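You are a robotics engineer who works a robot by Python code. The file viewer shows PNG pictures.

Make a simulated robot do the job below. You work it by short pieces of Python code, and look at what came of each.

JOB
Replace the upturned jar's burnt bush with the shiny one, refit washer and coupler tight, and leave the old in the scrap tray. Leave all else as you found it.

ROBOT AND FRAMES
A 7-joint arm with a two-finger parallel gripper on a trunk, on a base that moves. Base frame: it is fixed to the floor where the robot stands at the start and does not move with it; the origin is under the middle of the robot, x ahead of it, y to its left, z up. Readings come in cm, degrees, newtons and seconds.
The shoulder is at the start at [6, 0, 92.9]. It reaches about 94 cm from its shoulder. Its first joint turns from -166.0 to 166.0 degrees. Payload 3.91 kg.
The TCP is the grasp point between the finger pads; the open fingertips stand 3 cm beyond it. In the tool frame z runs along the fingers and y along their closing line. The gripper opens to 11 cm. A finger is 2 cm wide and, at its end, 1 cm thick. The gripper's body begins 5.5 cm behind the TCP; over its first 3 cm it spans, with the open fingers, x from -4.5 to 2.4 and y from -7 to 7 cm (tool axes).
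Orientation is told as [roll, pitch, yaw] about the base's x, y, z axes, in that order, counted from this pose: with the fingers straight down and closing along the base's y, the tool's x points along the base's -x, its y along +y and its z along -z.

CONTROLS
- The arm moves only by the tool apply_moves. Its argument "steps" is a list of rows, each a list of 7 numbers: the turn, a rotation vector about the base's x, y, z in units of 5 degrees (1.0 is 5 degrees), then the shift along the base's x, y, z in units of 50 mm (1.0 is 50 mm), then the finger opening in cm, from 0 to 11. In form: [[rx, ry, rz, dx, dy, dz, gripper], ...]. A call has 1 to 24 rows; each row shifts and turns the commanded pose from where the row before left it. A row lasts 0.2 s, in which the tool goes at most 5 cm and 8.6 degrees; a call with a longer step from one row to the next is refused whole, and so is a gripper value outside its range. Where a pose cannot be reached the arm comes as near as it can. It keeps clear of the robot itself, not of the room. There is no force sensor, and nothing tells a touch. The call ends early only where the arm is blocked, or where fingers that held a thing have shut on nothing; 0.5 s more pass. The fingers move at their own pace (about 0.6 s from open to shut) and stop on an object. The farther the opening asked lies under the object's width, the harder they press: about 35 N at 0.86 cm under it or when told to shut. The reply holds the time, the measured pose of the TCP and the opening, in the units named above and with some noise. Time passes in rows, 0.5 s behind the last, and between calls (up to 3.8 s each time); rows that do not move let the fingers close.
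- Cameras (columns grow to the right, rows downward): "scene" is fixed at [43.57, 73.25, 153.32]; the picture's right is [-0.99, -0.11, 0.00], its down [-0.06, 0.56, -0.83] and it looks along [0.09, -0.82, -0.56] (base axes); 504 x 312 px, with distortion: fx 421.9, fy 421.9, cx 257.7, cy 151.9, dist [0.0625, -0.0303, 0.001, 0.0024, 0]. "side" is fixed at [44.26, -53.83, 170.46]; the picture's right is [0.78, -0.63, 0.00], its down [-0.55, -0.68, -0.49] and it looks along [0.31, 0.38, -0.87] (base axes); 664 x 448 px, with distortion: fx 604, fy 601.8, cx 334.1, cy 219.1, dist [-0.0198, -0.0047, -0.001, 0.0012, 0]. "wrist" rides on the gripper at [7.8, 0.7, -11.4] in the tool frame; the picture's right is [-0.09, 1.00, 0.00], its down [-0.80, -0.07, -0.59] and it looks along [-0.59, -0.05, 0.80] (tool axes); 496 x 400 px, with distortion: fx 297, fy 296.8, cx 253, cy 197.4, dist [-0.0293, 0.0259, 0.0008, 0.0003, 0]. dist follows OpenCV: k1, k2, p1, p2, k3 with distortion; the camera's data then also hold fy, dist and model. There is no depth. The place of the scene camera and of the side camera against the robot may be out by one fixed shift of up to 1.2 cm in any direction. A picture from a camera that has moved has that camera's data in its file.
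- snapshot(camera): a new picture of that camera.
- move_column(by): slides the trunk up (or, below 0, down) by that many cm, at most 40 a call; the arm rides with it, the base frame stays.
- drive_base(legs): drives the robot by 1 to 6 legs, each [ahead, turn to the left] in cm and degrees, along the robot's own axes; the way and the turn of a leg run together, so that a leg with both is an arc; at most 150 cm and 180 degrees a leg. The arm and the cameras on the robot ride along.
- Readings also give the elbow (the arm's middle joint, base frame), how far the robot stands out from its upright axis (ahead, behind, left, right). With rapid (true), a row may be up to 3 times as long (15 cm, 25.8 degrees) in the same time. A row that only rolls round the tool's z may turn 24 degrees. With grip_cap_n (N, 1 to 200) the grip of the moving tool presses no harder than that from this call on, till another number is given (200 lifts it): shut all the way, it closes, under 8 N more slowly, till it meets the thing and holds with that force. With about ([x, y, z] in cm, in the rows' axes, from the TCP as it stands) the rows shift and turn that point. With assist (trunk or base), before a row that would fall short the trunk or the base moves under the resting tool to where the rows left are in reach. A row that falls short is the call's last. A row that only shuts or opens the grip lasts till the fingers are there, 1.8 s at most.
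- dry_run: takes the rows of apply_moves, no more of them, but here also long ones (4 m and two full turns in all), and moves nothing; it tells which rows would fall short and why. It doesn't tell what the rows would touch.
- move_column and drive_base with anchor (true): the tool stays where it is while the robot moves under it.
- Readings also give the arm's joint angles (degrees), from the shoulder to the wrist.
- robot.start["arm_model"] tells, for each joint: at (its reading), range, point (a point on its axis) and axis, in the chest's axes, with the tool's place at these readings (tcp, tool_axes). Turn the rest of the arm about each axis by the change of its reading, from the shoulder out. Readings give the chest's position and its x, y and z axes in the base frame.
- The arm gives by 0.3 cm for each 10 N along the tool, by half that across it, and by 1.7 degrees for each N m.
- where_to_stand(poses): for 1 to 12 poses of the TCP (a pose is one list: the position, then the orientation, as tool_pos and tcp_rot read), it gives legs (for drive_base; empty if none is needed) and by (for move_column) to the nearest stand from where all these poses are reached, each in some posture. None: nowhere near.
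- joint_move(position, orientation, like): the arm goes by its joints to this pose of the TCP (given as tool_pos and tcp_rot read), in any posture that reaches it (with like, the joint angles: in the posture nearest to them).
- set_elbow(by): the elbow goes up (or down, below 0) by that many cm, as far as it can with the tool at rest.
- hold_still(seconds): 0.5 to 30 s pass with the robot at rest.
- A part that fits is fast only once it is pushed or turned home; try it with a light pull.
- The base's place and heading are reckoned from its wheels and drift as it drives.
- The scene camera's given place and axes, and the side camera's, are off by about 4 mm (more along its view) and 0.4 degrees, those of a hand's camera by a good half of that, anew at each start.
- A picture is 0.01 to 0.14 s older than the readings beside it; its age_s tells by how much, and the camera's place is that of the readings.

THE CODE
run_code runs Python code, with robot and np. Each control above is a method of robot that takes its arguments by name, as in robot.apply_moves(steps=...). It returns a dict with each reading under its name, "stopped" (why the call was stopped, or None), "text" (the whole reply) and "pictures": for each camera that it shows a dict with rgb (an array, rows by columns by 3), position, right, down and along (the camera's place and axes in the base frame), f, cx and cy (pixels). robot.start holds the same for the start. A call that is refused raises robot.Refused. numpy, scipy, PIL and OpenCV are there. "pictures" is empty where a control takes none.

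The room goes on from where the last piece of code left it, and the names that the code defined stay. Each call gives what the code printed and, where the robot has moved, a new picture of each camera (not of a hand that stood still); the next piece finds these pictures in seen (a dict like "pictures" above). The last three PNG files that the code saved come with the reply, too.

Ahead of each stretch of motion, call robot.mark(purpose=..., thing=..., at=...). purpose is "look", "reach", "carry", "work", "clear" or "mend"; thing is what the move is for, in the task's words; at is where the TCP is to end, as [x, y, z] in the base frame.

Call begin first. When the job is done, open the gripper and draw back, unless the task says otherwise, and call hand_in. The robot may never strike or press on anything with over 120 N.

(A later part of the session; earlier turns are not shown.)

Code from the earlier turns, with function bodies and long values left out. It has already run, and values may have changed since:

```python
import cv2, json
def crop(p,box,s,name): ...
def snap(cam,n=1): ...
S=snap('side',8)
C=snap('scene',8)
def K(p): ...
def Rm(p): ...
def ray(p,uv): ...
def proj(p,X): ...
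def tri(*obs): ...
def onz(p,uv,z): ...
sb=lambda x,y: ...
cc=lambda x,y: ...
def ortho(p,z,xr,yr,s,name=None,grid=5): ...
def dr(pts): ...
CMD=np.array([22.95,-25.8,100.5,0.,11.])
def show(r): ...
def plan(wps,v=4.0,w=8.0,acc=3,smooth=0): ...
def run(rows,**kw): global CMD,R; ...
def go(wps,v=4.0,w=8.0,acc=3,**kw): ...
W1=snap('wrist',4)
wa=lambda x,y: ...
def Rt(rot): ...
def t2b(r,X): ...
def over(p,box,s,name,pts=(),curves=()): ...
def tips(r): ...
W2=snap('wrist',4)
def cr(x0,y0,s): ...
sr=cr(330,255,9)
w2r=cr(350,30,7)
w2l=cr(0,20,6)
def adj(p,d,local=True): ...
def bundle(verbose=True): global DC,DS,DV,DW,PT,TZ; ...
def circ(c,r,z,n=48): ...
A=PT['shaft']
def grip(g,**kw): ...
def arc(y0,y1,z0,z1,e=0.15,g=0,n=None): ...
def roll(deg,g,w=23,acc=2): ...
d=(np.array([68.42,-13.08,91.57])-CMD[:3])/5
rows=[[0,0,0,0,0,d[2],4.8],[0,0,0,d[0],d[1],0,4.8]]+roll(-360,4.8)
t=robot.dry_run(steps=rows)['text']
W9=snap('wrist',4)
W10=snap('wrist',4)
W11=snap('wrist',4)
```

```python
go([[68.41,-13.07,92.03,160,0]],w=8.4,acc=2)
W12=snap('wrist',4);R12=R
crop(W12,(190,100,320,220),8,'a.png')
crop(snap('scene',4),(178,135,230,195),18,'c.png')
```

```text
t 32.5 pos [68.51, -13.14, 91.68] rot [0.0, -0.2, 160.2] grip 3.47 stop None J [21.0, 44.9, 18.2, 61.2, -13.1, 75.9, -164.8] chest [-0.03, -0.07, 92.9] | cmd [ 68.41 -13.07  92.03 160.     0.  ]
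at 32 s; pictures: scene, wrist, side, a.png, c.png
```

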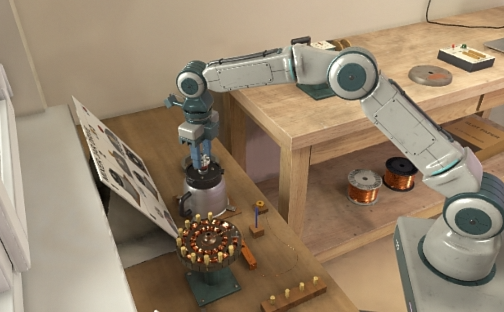

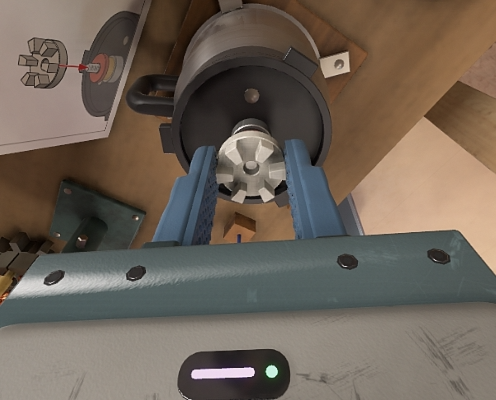

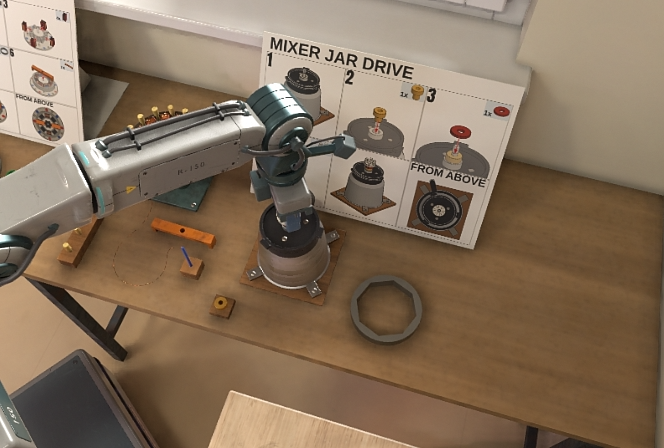

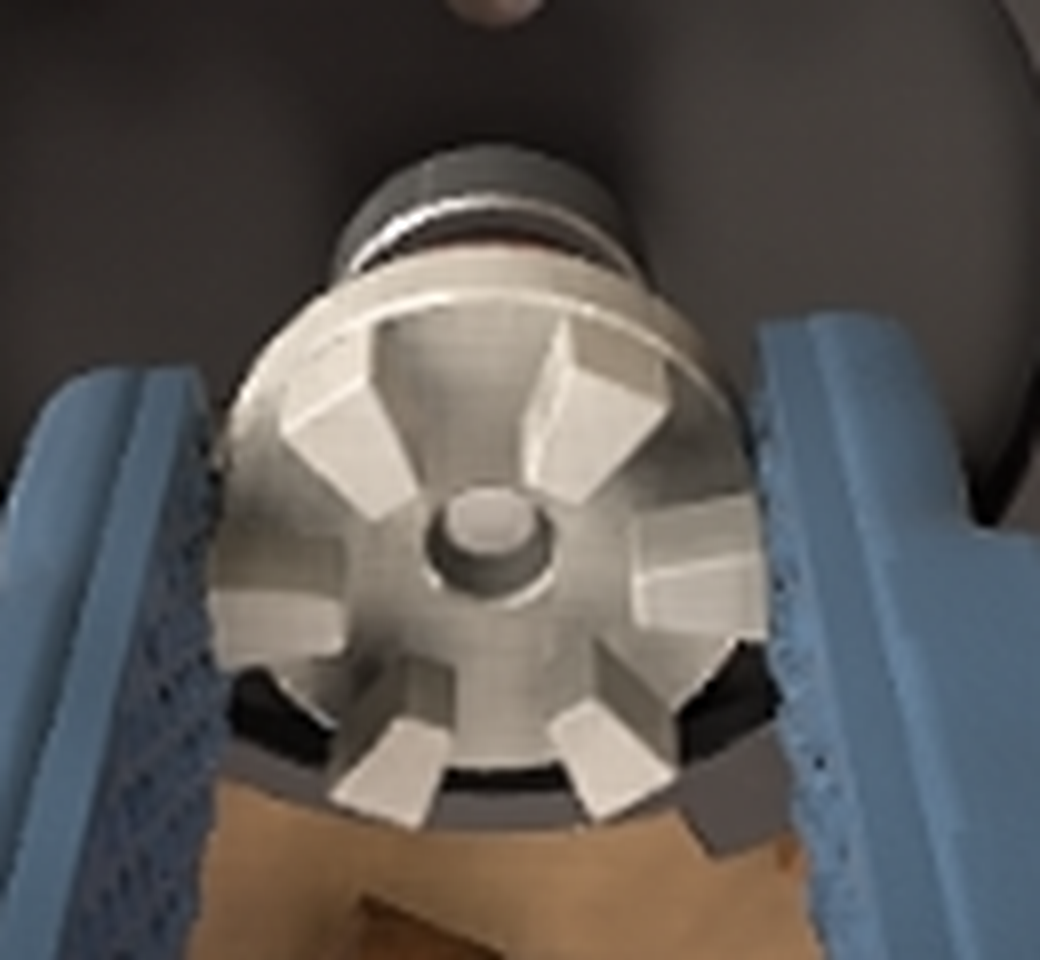

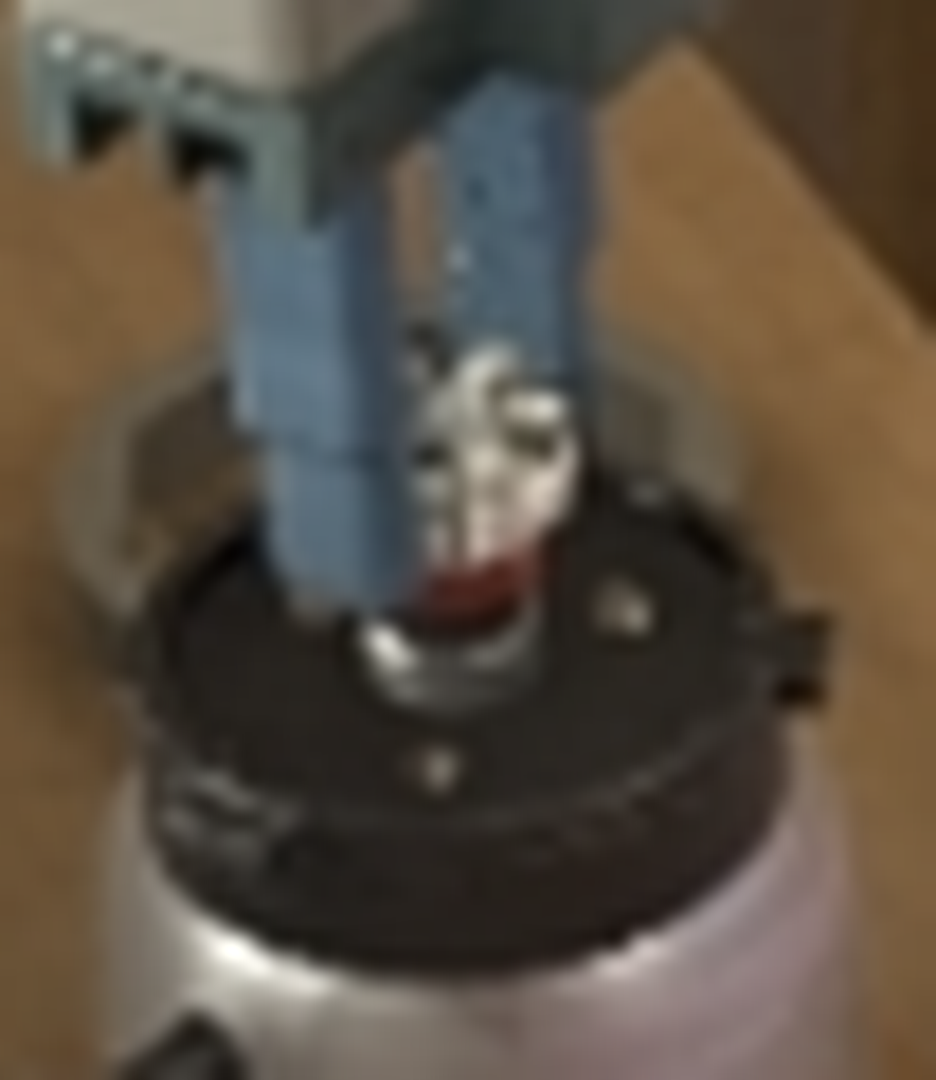

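```python
TURN=666
def rewind(z,deg):
    d=(np.array([68.40,-13.07,z])-CMD[:3])/5
    return run([[0,0,0,d[0],d[1],d[2],0],[0,0,0,0,0,0,4.8]]+roll(deg,4.8)+[[0,0,0,0,0,0,4.8],[0,0,0,0,0,0,0]])
def unscrew_cycle(seg=(120,120,120)):
    global TURN
    z=91.46+TURN/360*0.125
    if not rewind(z,-360): return True
    first=[[0,0,0,0,0,0.42/5,0]]
    for s in seg:
        if not run(first+roll(s,0,w=15)): return True
        first=[];TURN+=s
        ex=R['tool_pos'][2]-(91.44+TURN/360*0.125);print('TURN',TURN,'excess rise',round(ex,2))
        if ex>0.14: return True
    return False
print(unscrew_cycle())
W13=snap('wrist',4);R13=R
crop(W13,(190,100,320,220),8,'a.png')
crop(snap('scene',4),(178,135,230,195),18,'c.png')
```

```text
t 37.4 pos [68.53, -13.16, 91.69] rot [-0.4, -0.1, 159.6] grip 3.47 stop None J [-12.2, 53.0, -53.0, 61.5, 40.4, 82.2, 167.3] chest [0.01, -0.1, 92.94] | cmd [  68.4   -13.07   91.69 -200.      0.  ]
t 39.8 pos [68.44, -13.06, 91.72] rot [-0.2, 0.4, -79.6] grip 3.47 stop None J [-3.1, 46.7, -30.5, 61.4, 22.4, 77.5, 55.5] chest [0.08, -0.05, 92.91] | cmd [ 68.4  -13.07  92.11 -80.     0.  ]
TURN 786 excess rise 0.01
t 41.9 pos [68.34, -13.21, 91.71] rot [0.0, 0.4, 40.3] grip 3.47 stop None J [9.2, 43.7, -5.0, 61.6, 3.2, 75.0, -54.1] chest [0.08, -0.07, 92.91] | cmd [ 68.4  -13.07  92.11  40.     0.  ]
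TURN 906 excess rise -0.04
t 44.0 pos [68.48, -13.08, 91.86] rot [0.0, 0.1, 159.9] grip 3.47 stop None J [21.2, 44.6, 18.3, 61.8, -13.2, 75.3, -164.5] chest [0.09, -0.02, 93.11] | cmd [ 68.4  -13.07  92.11 160.     0.  ]
TURN 1026 excess rise 0.06
False
at 44 s; pictures: scene, wrist, side, a.png, c.png
```

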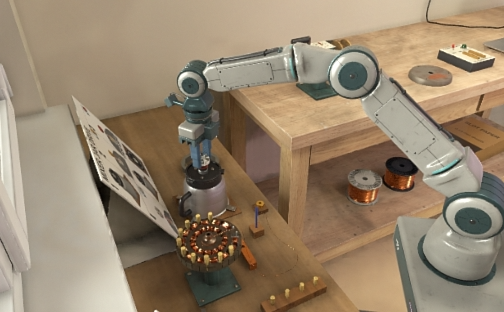

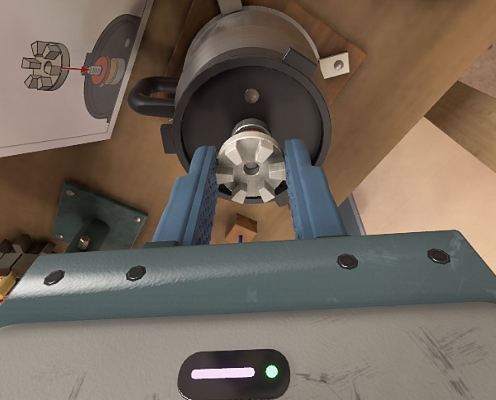

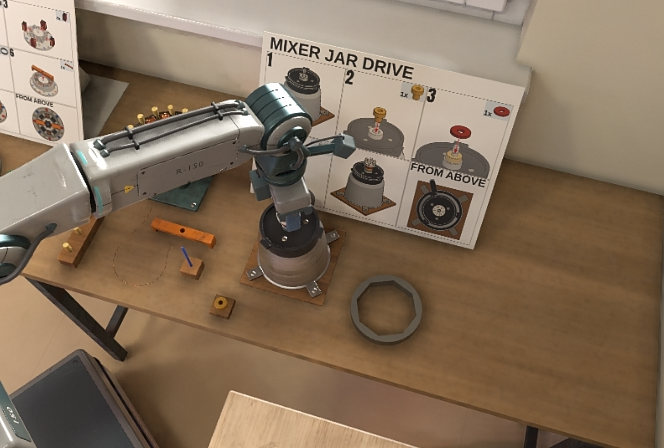

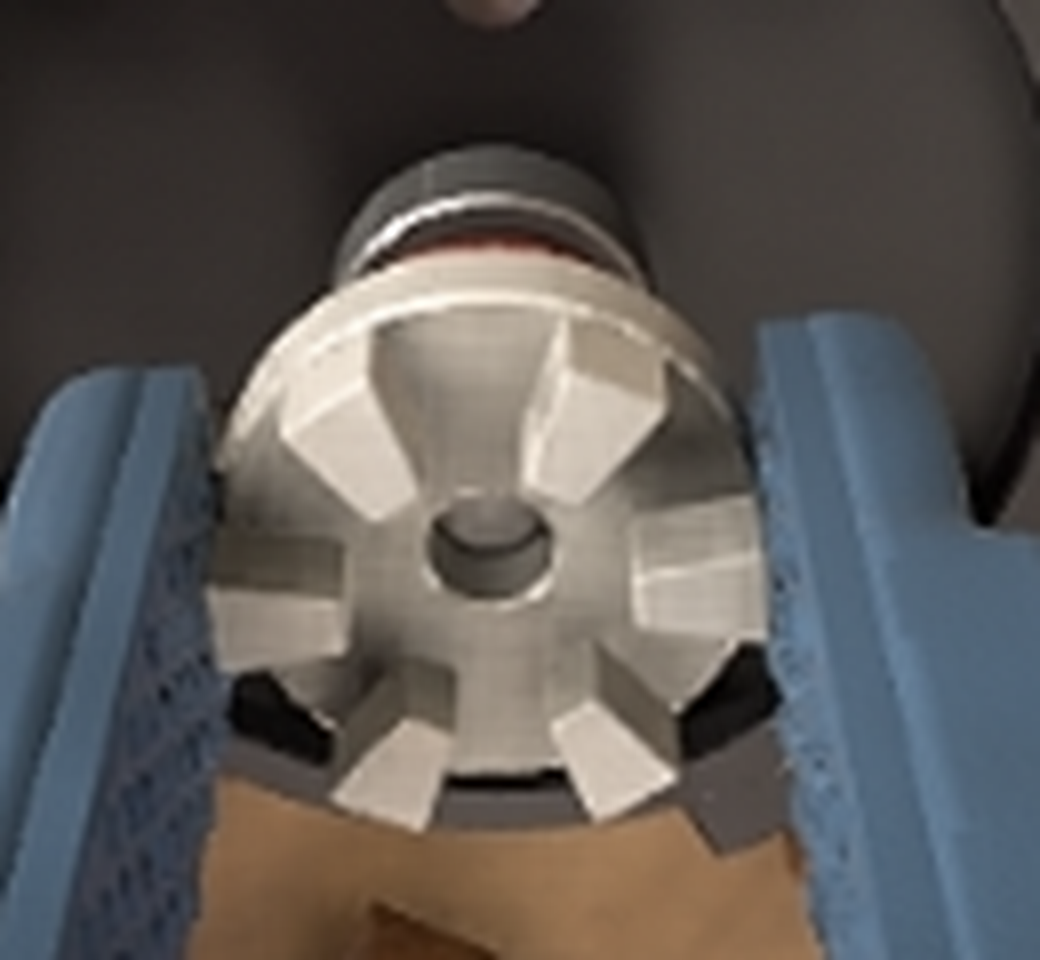

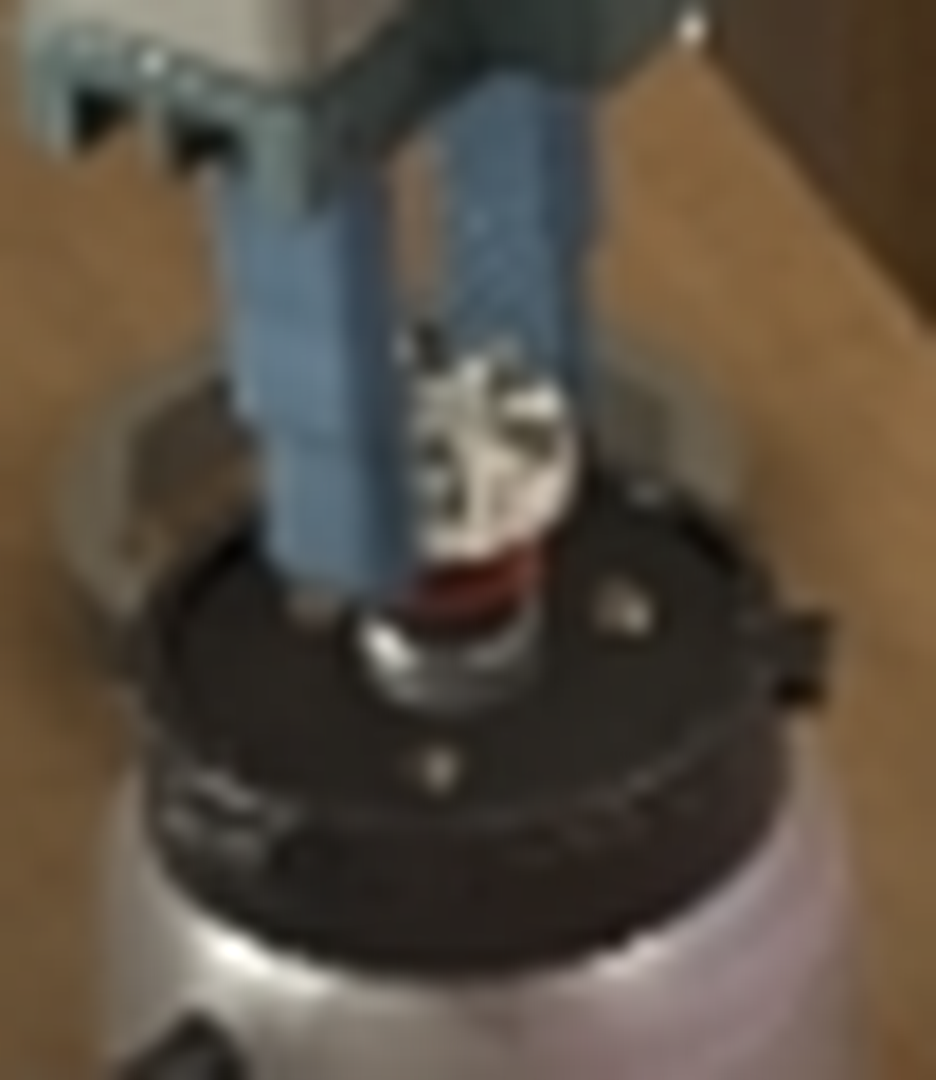

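```python
print(unscrew_cycle())
W14=snap('wrist',4);R14=R
crop(W14,(190,100,320,220),8,'a.png')
crop(snap('scene',4),(178,135,230,195),18,'c.png')
```

```text
t 49.1 pos [68.38, -13.18, 91.81] rot [-0.1, 0.0, 160.2] grip 3.47 stop None J [-12.1, 52.6, -52.5, 61.5, 39.6, 82.2, 167.3] chest [-0.02, 0.01, 92.92] | cmd [  68.4   -13.07   91.82 -200.      0.  ]
t 51.5 pos [68.4, -13.2, 91.86] rot [-0.2, 0.1, -79.8] grip 3.47 stop None J [-2.9, 46.5, -29.9, 61.4, 21.8, 77.3, 56.0] chest [0.0, 0.06, 92.82] | cmd [ 68.4  -13.07  92.24 -80.     0.  ]
TURN 1146 excess rise 0.02
t 53.7 pos [68.47, -13.14, 91.81] rot [0.0, 0.4, 40.4] grip 3.47 stop None J [8.4, 43.8, -6.7, 61.3, 4.5, 75.3, -54.8] chest [0.0, 0.08, 92.84] | cmd [ 68.4  -13.07  92.24  40.     0.  ]
TURN 1266 excess rise -0.07
t 55.8 pos [68.44, -13.16, 91.85] rot [0.0, 0.0, 160.1] grip 3.47 stop None J [21.5, 44.7, 18.9, 61.3, -13.7, 76.0, -164.6] chest [-0.01, 0.08, 92.84] | cmd [ 68.4  -13.07  92.24 160.     0.  ]
TURN 1386 excess rise -0.07
False
at 56 s; pictures: scene, wrist, side, a.png, c.png
```

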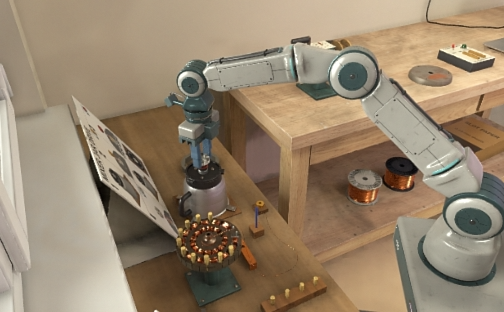

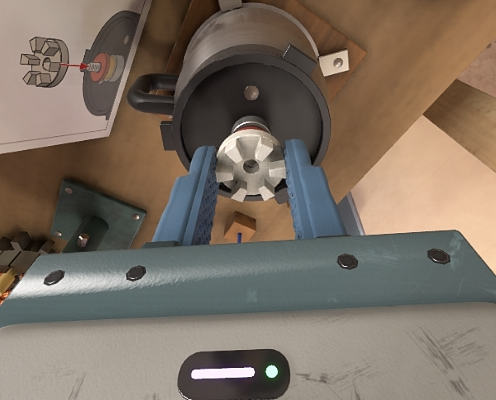

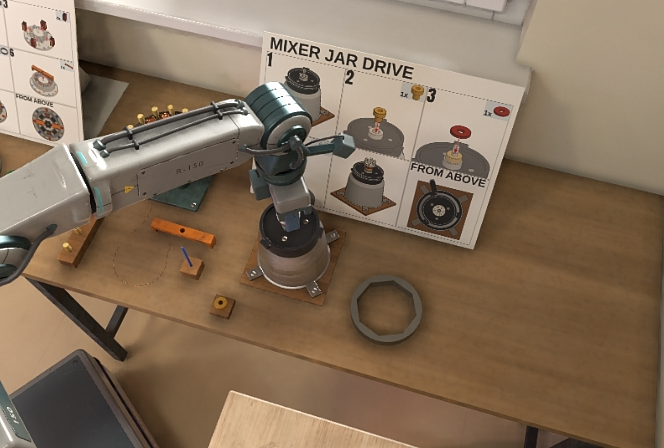

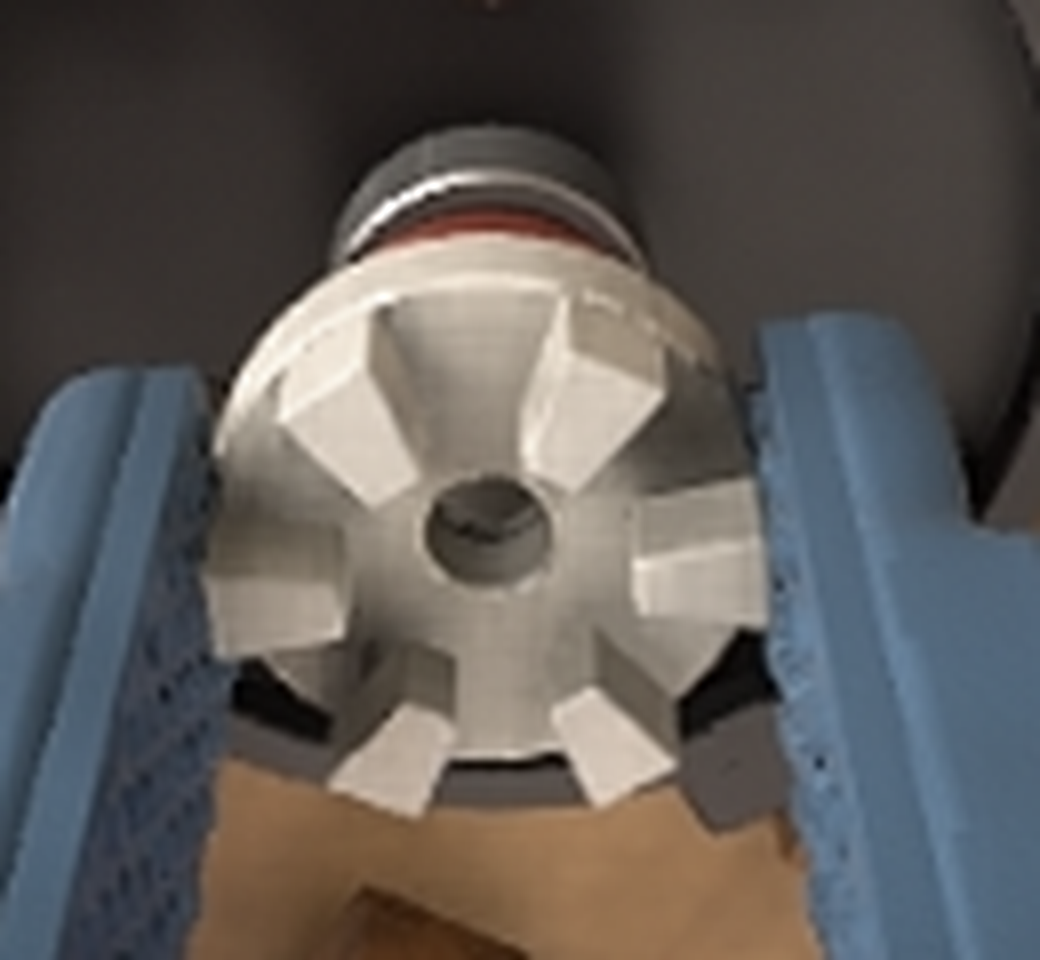

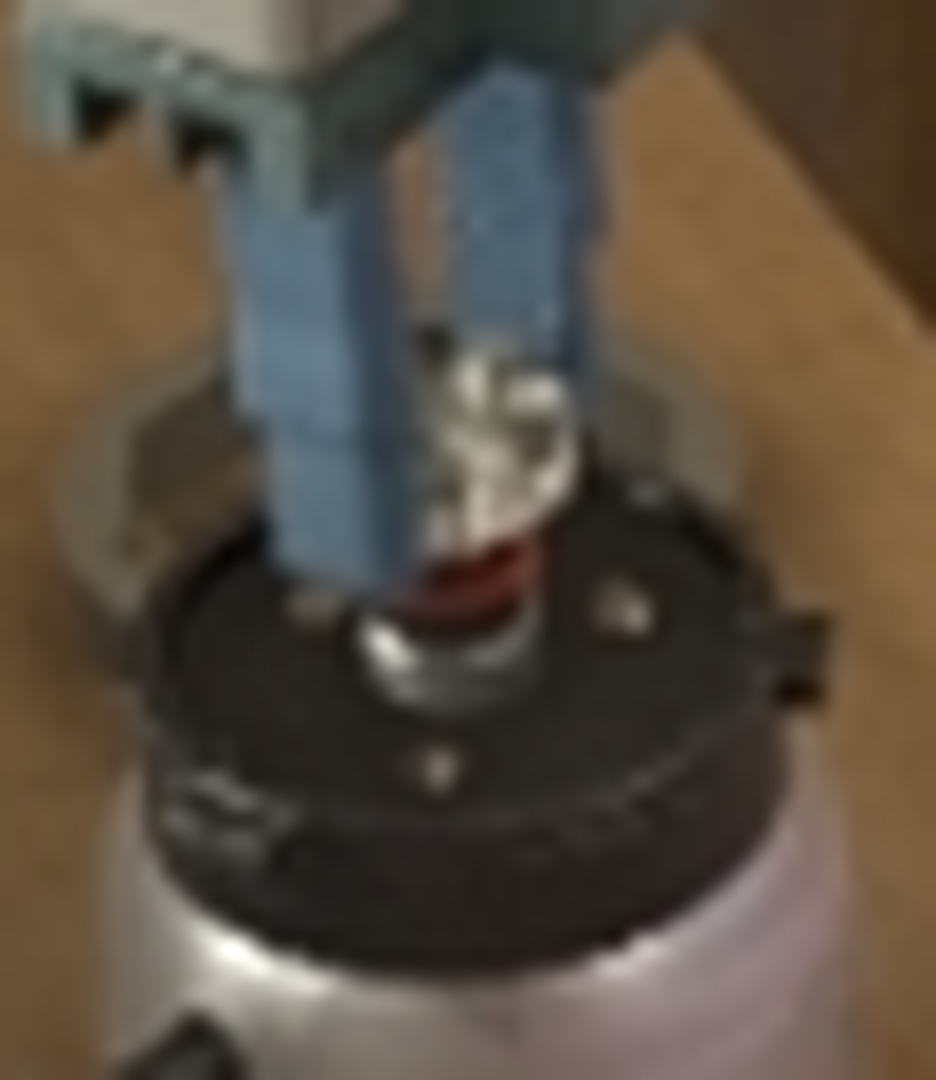

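```python
print(unscrew_cycle())
W15=snap('wrist',4);R15=R
crop(W15,(190,100,320,220),8,'a.png')
crop(snap('scene',4),(178,135,230,195),18,'c.png')
```

```text
t 60.7 pos [68.38, -13.13, 91.92] rot [-0.1, 0.1, 159.8] grip 3.47 stop None J [-11.9, 52.5, -52.2, 61.2, 39.3, 82.4, 167.8] chest [0.05, 0.03, 92.88] | cmd [  68.4   -13.07   91.94 -200.      0.  ]
t 63.1 pos [68.37, -13.15, 92.5] rot [0.3, 0.0, -80.0] grip 3.47 stop None J [-2.8, 46.2, -29.8, 61.0, 21.7, 77.7, 56.3] chest [0.05, 0.03, 92.91] | cmd [ 68.4  -13.07  92.36 -80.     0.  ]
TURN 1506 excess rise 0.54
True
at 63 s; pictures: scene, wrist, side, a.png, c.png
```

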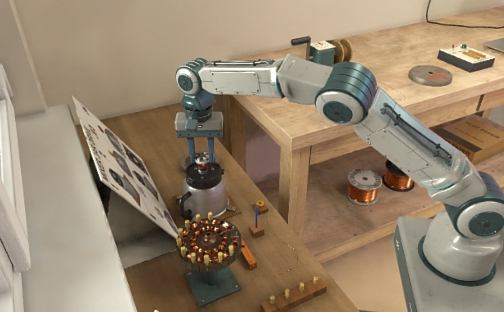

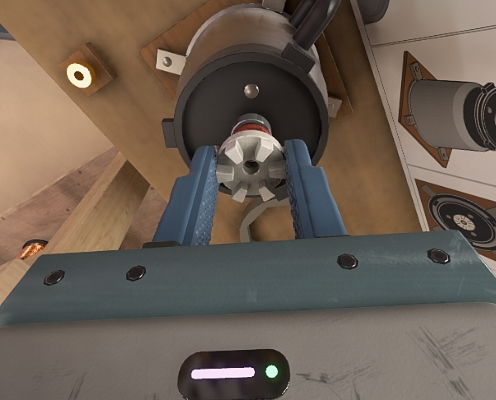

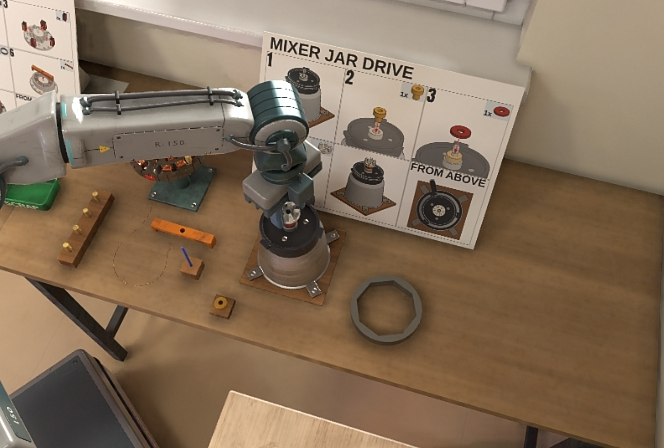

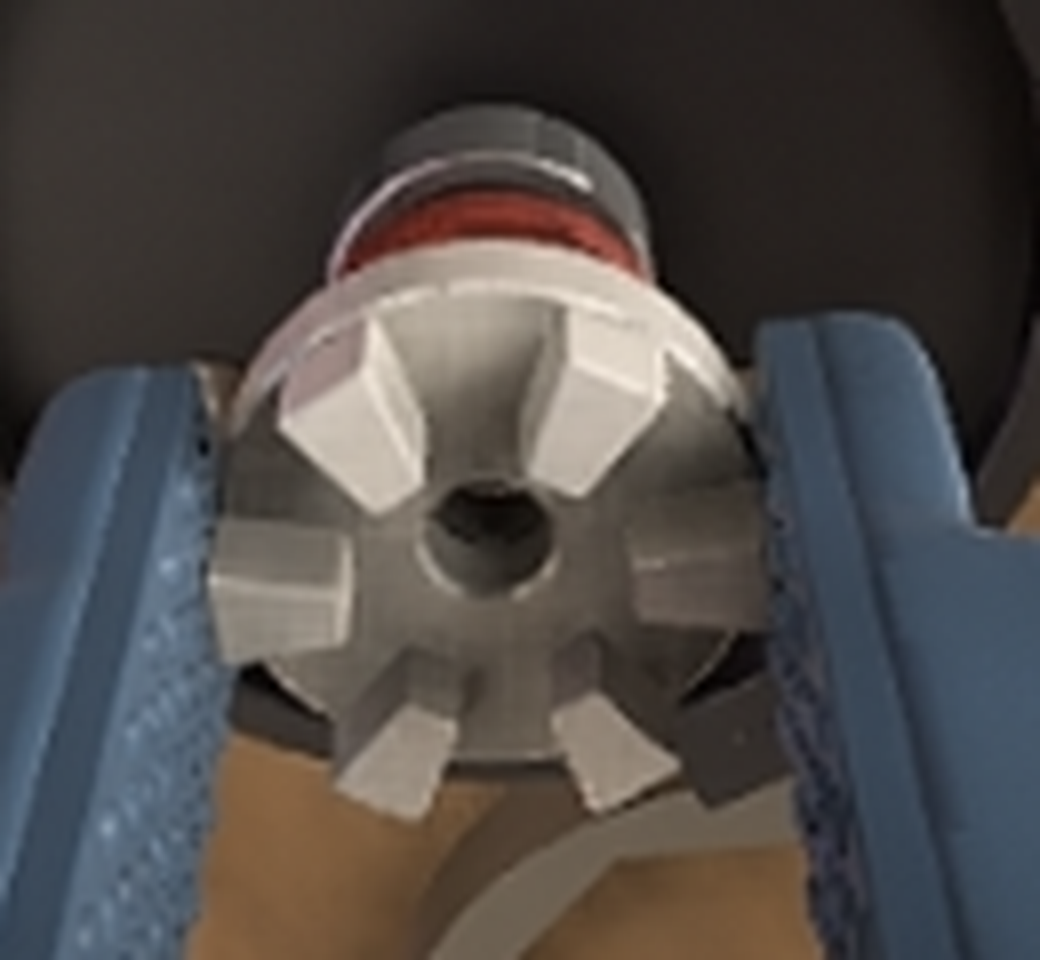

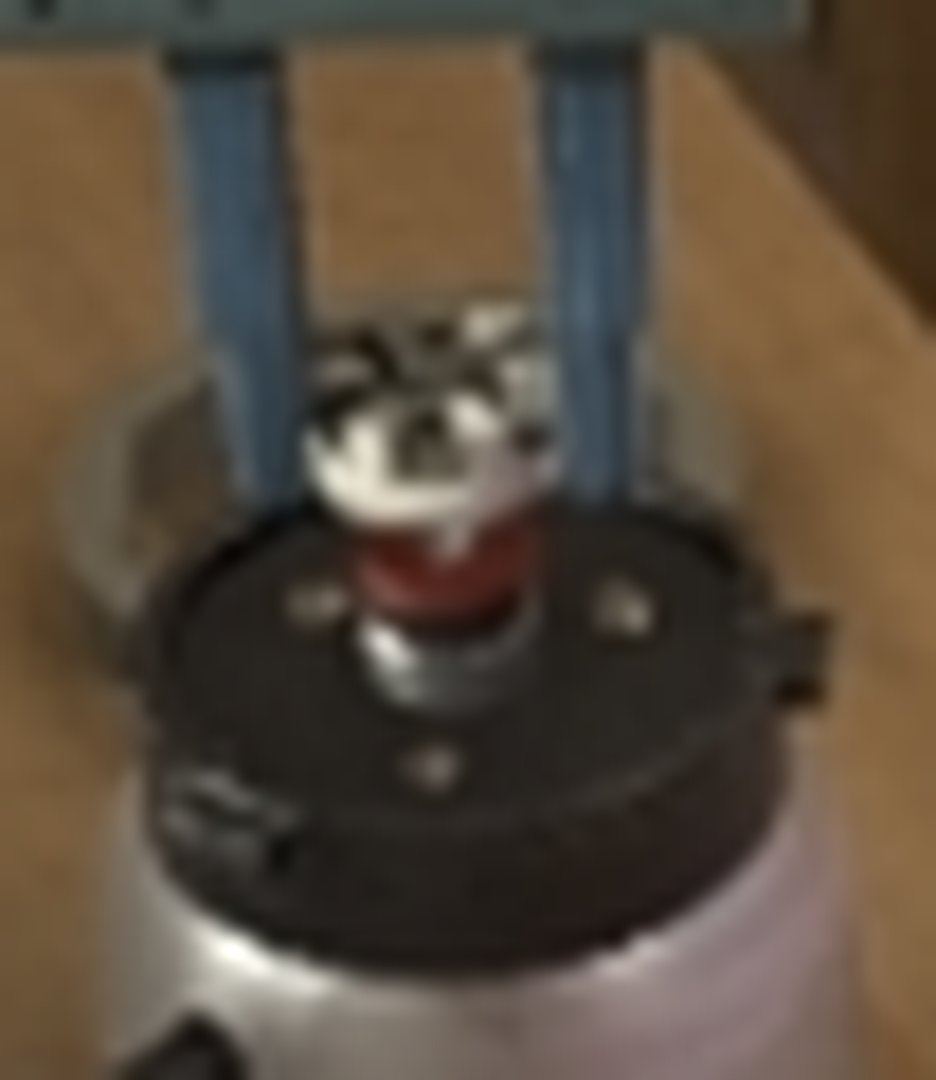

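```python
Sa,Ca=adj(S,DS),adj(C,DC); W2a=adj(W2,DW+DV['W2']); W1a=adj(W1,DW+DV['W1'])
def zat(p,uv,xy):
    o,d=ray(p,uv); t=((np.array(xy[:2])-o[:2])@d[:2])/(d[:2]@d[:2]); return round(o[2]+t*d[2],2)
print([zat(W2a,w2r(*uv),PT[n]) for n,uv in (('rd',(821,510)),('re',(657,728)),('rf',(418,822)))],zat(W1a,wa(780,846),PT['re']),[zat(Sa,sr(*uv),PT[n]) for n,uv in (('rb',(568,266)),('ra',(362,290)))])
for top,bot in (((822,883),(859,828)),((775,747),(812,703))):
    X=onz(W2a,w2l(*top),76.1);print(X,zat(W2a,w2l(*bot),X))
for top,bot in (((716,568),(757,525)),((681,463),(722,432))):
    X=onz(W2a,w2l(*top),76.1);print(X,zat(W2a,w2l(*bot),X))
# plane sweep on the bench's texture
def g(im): 
    a=cv2.cvtColor(im,cv2.COLOR_RGB2GRAY).astype(np.float32); return cv2.GaussianBlur(a,(0,0),1.5)-cv2.GaussianBlur(a,(0,0),8)
print('edge',[onz(Sa,uv,74) for uv in (sb(0,513),sb(670,716))],[onz(W1a,uv,74) for uv in (wa(0,245),wa(310,580))],[onz(W2a,uv,74) for uv in (wa(0,838),wa(750,788))])
ortho(Sa,74,(35,80),(-40,15),20,'a.png',5)
ortho(Ca,74,(35,80),(-40,15),20,'b.png',5)
ortho(W2a,74,(35,80),(-40,15),20,'c.png',5)
```

```text
[np.float64(74.22), np.float64(74.06), np.float64(74.0)] 74.28 [np.float64(74.18), np.float64(74.03)]
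[52.71 -6.12 76.1 ] 73.81
[55.19 -4.5  76.1 ] 74.09
[58.14 -2.63 76.1 ] 73.97
[59.7  -1.63 76.1 ] 74.26
edge [array([42.2 , -4.37, 74.  ]), array([ 59.  , -29.17,  74.  ])] [array([ 48.67, -13.58,  74.  ]), array([ 56.16, -24.43,  74.  ])] [array([41.79, -3.24, 74.  ]), array([ 56.56, -25.09,  74.  ])]
at 63 s; pictures: a.png, b.png, c.png
```

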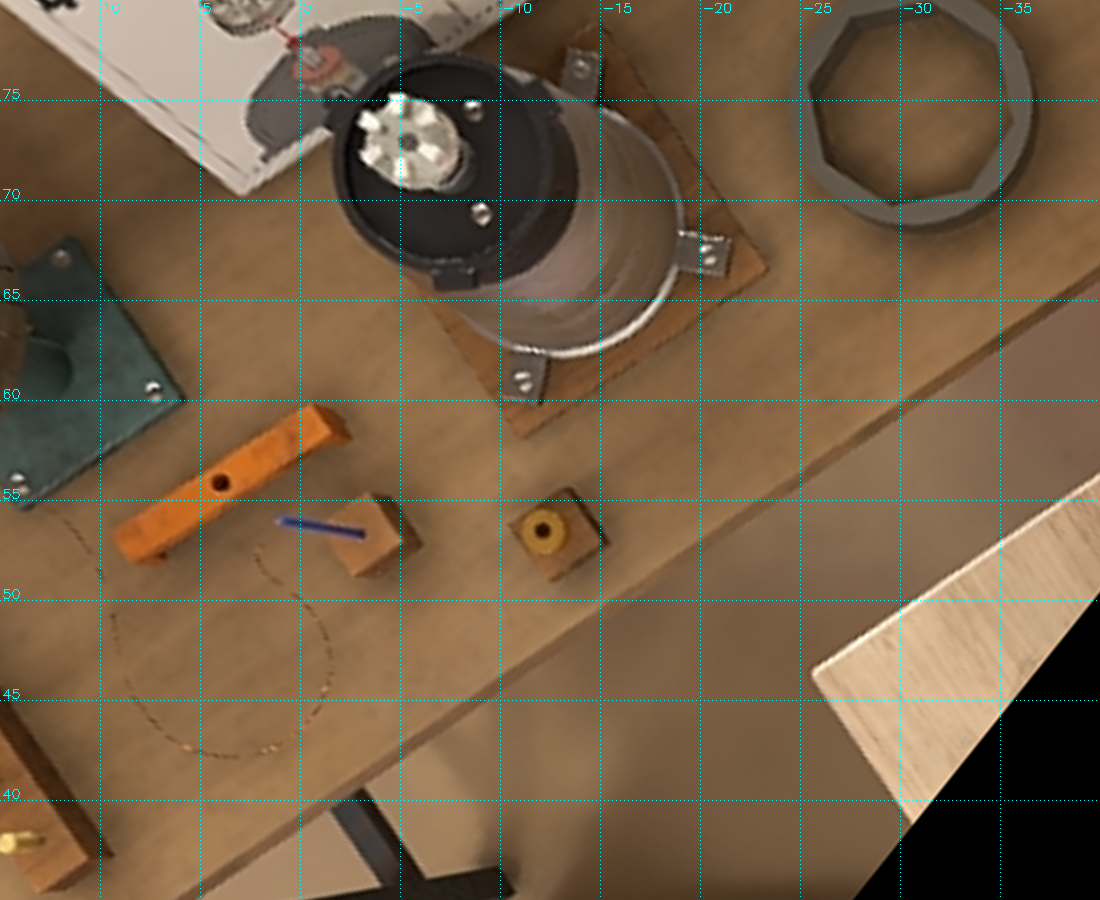

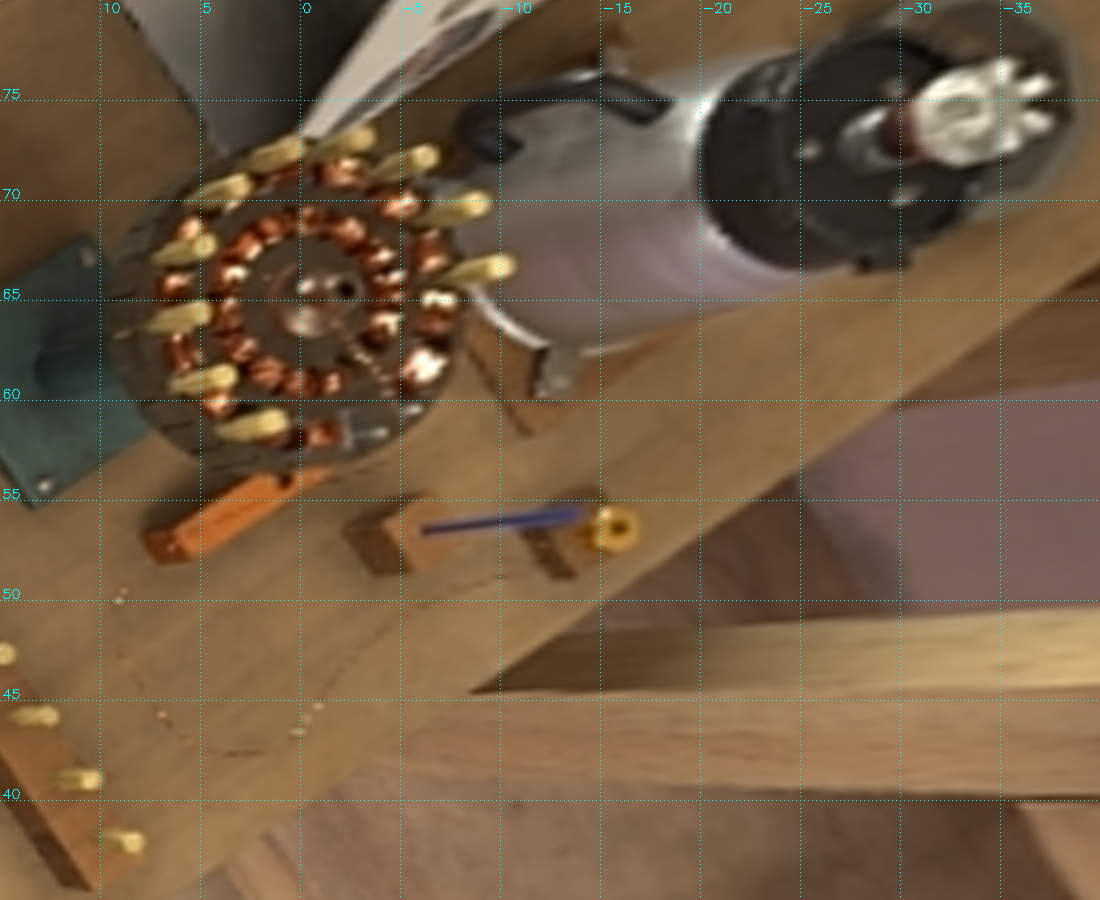

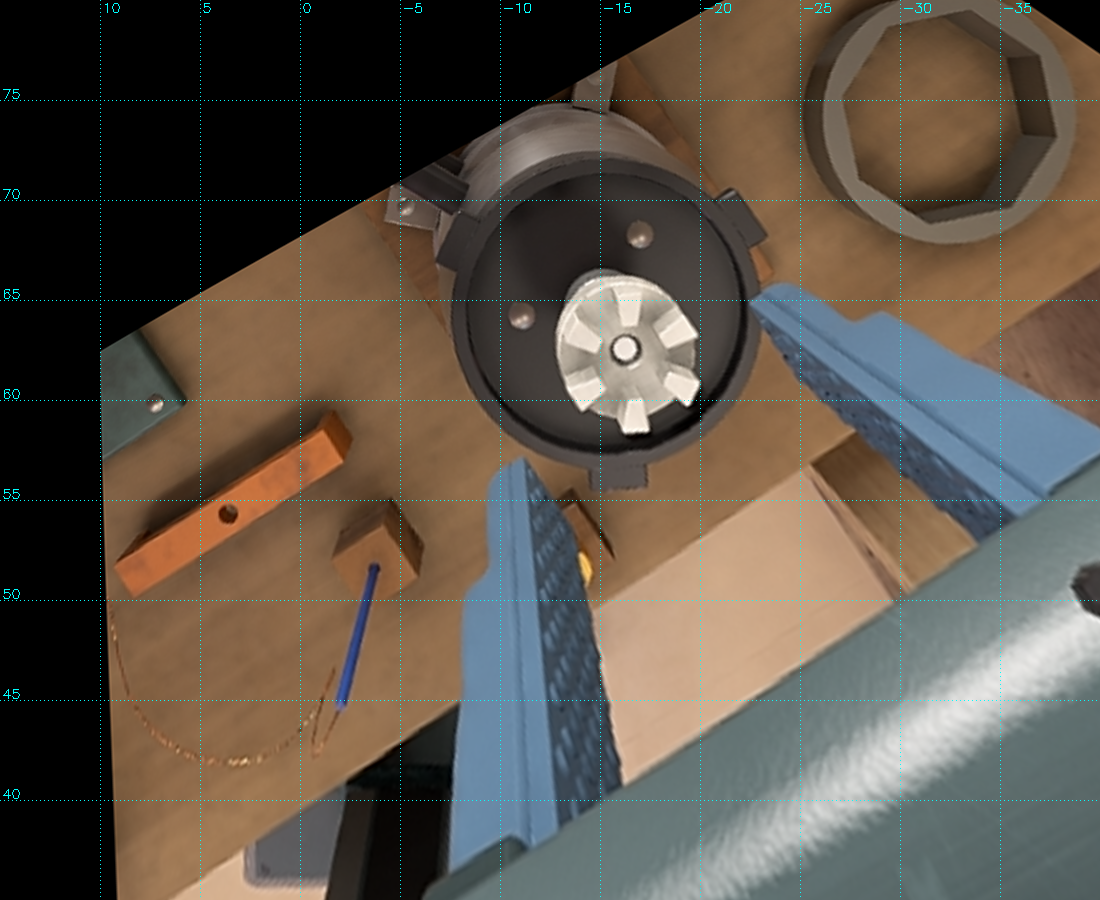

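```python
robot.mark(purpose='carry',thing='coupler',at=[62.3,-26,77.0])
go([[68.4,-13.07,94.5,-80,0],[66.5,-17.5,95,-40,0],[63,-24.8,92,0,0],[62.3,-26,84,34,0],[62.3,-26,78.5,34,0],[62.3,-26,76.95,34,0]],v=[1.5,3,3,3,2.5,0.6],w=8.4)
W16=snap('wrist',4);R16=R
crop(W16,(190,100,320,220),8,'a.png')
S16=snap('side',4);C16=snap('scene',4)
crop(S16,(255,190,330,265),14,'b.png')
crop(C16,(178,145,230,195),20,'c.png')
```

```text
t 67.6 pos [62.45, -26.0, 77.49] rot [-0.1, -0.2, 34.1] grip 3.47 stop None J [20.0, 49.6, -8.2, 75.6, 7.8, 55.2, -63.9] chest [-0.07, 0.03, 92.94] | cmd [ 62.3  -26.    76.95  34.     0.  ]
at 68 s; pictures: scene, wrist, side, a.png, b.png, c.png
```

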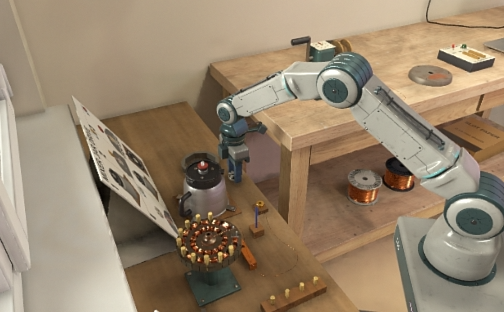

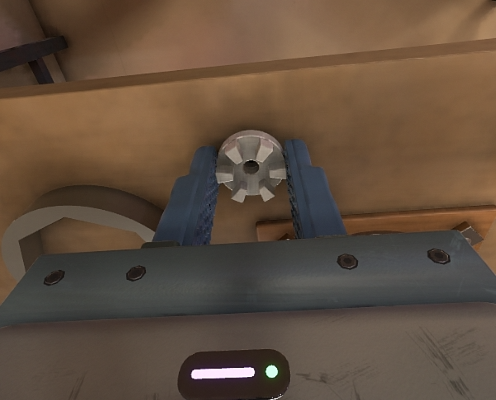

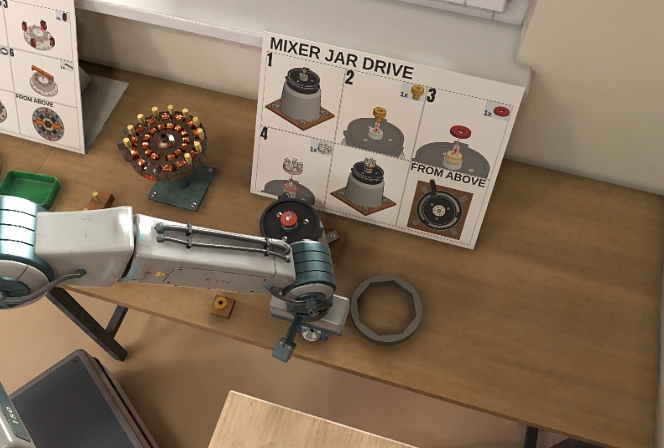

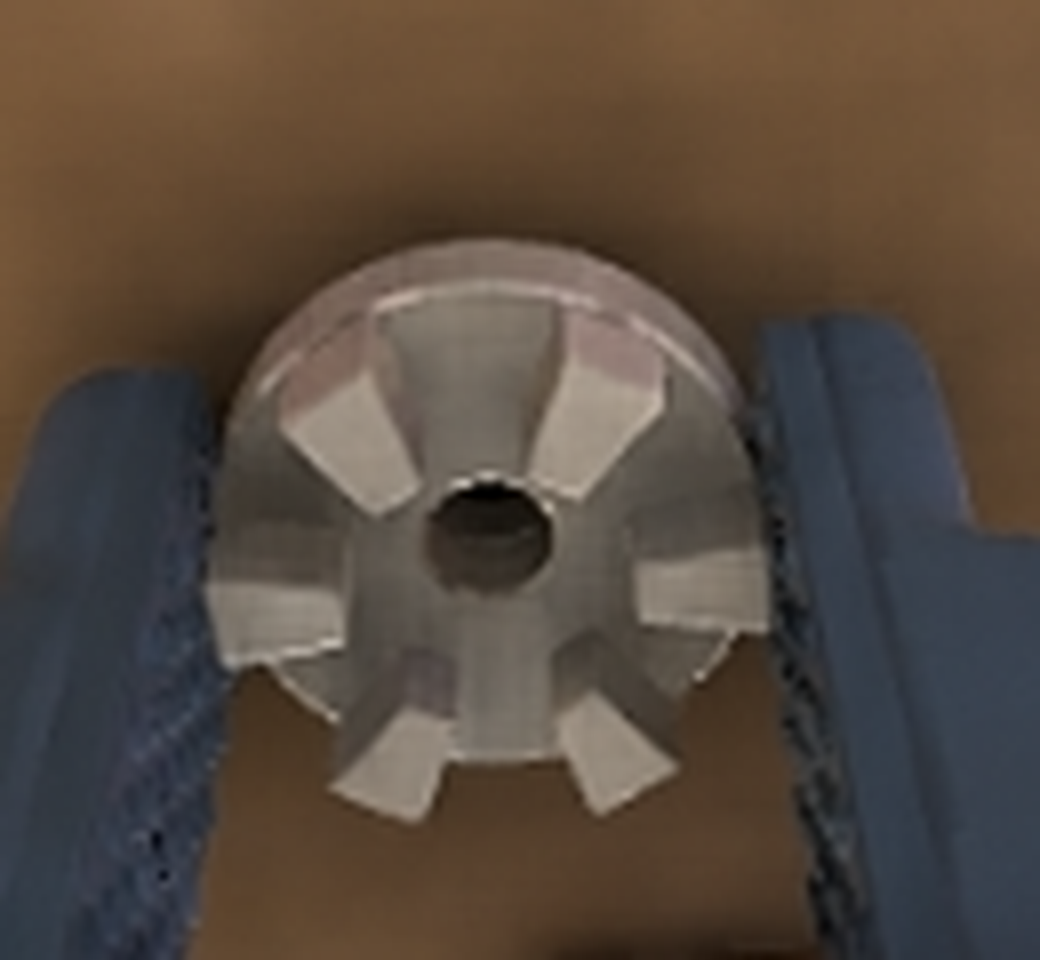

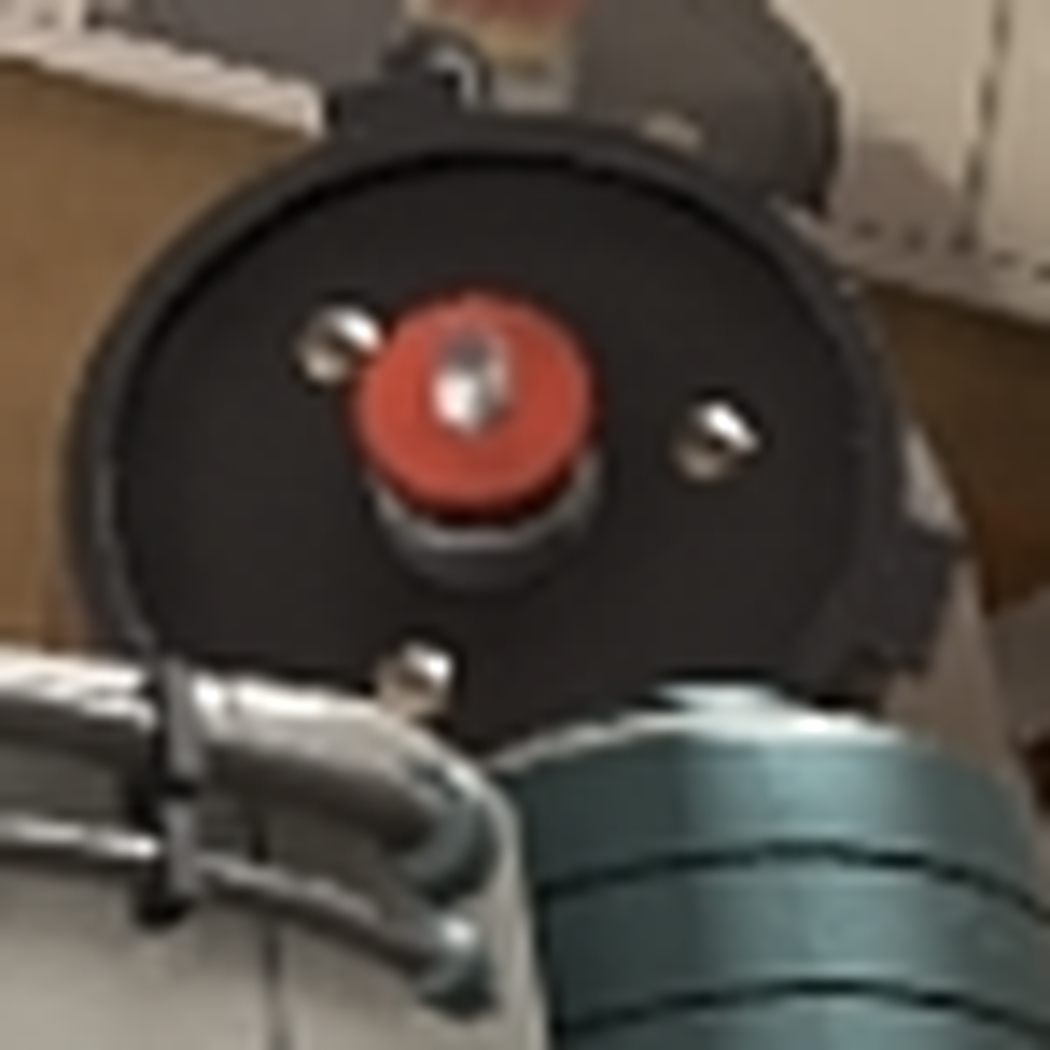

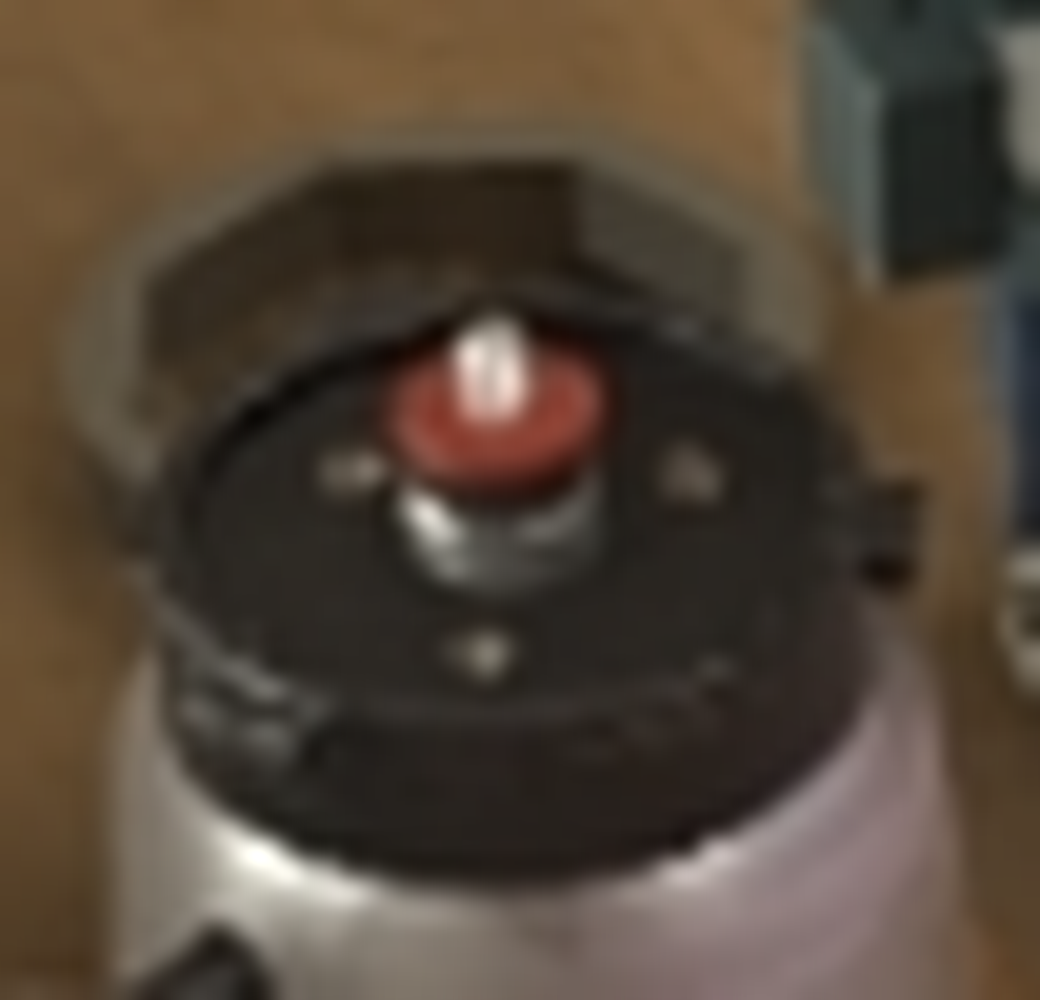

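```python
robot.mark(purpose='clear',thing='coupler',at=[62.3,-26,77.45])
run([[0,0,0,0,0,0.47/5,0],[0,0,0,0,0,0,0],[0,0,0,0,0,0,4.8]])
W17=snap('wrist',4);R17=R
robot.mark(purpose='reach',thing='washer',at=[68.41,-13.1,90.35])
go([[62.3,-26,81,34,4.8],[62.6,-25.4,91,36,4.6],[65,-20,94.5,38,4.3],[68.41,-13.1,94,40,4.0],[68.41,-13.1,91.6,40,4.0]],v=[2.5,4,4,3,1.5])
W18=snap('wrist',4);R18=R
crop(W17,(190,100,320,220),8,'a.png')
over(adj(W18,DW),(205,105,295,190),12,'b.png',[A],[circ(A,1.3,88.0),circ(A,1.3,87.6),circ(A,1.3,86.8),circ(A,1.3,85.8)])
```

```text
t 68.5 pos [62.41, -26.1, 77.48] rot [0.1, 0.0, 34.2] grip 4.79 stop None J [20.1, 49.5, -8.1, 75.7, 7.7, 55.3, -64.0] chest [-0.16, 0.04, 92.94] | cmd [ 62.3  -26.    77.42  34.     4.8 ]
t 71.3 pos [68.53, -13.2, 91.74] rot [0.2, 0.1, 40.2] grip 4.16 stop None J [9.1, 44.2, -5.7, 61.0, 4.2, 75.2, -54.4] chest [-0.16, 0.05, 92.94] | cmd [ 68.41 -13.1   91.6   40.     4.  ]
at 71 s; pictures: scene, wrist, side, a.png, b.png
```

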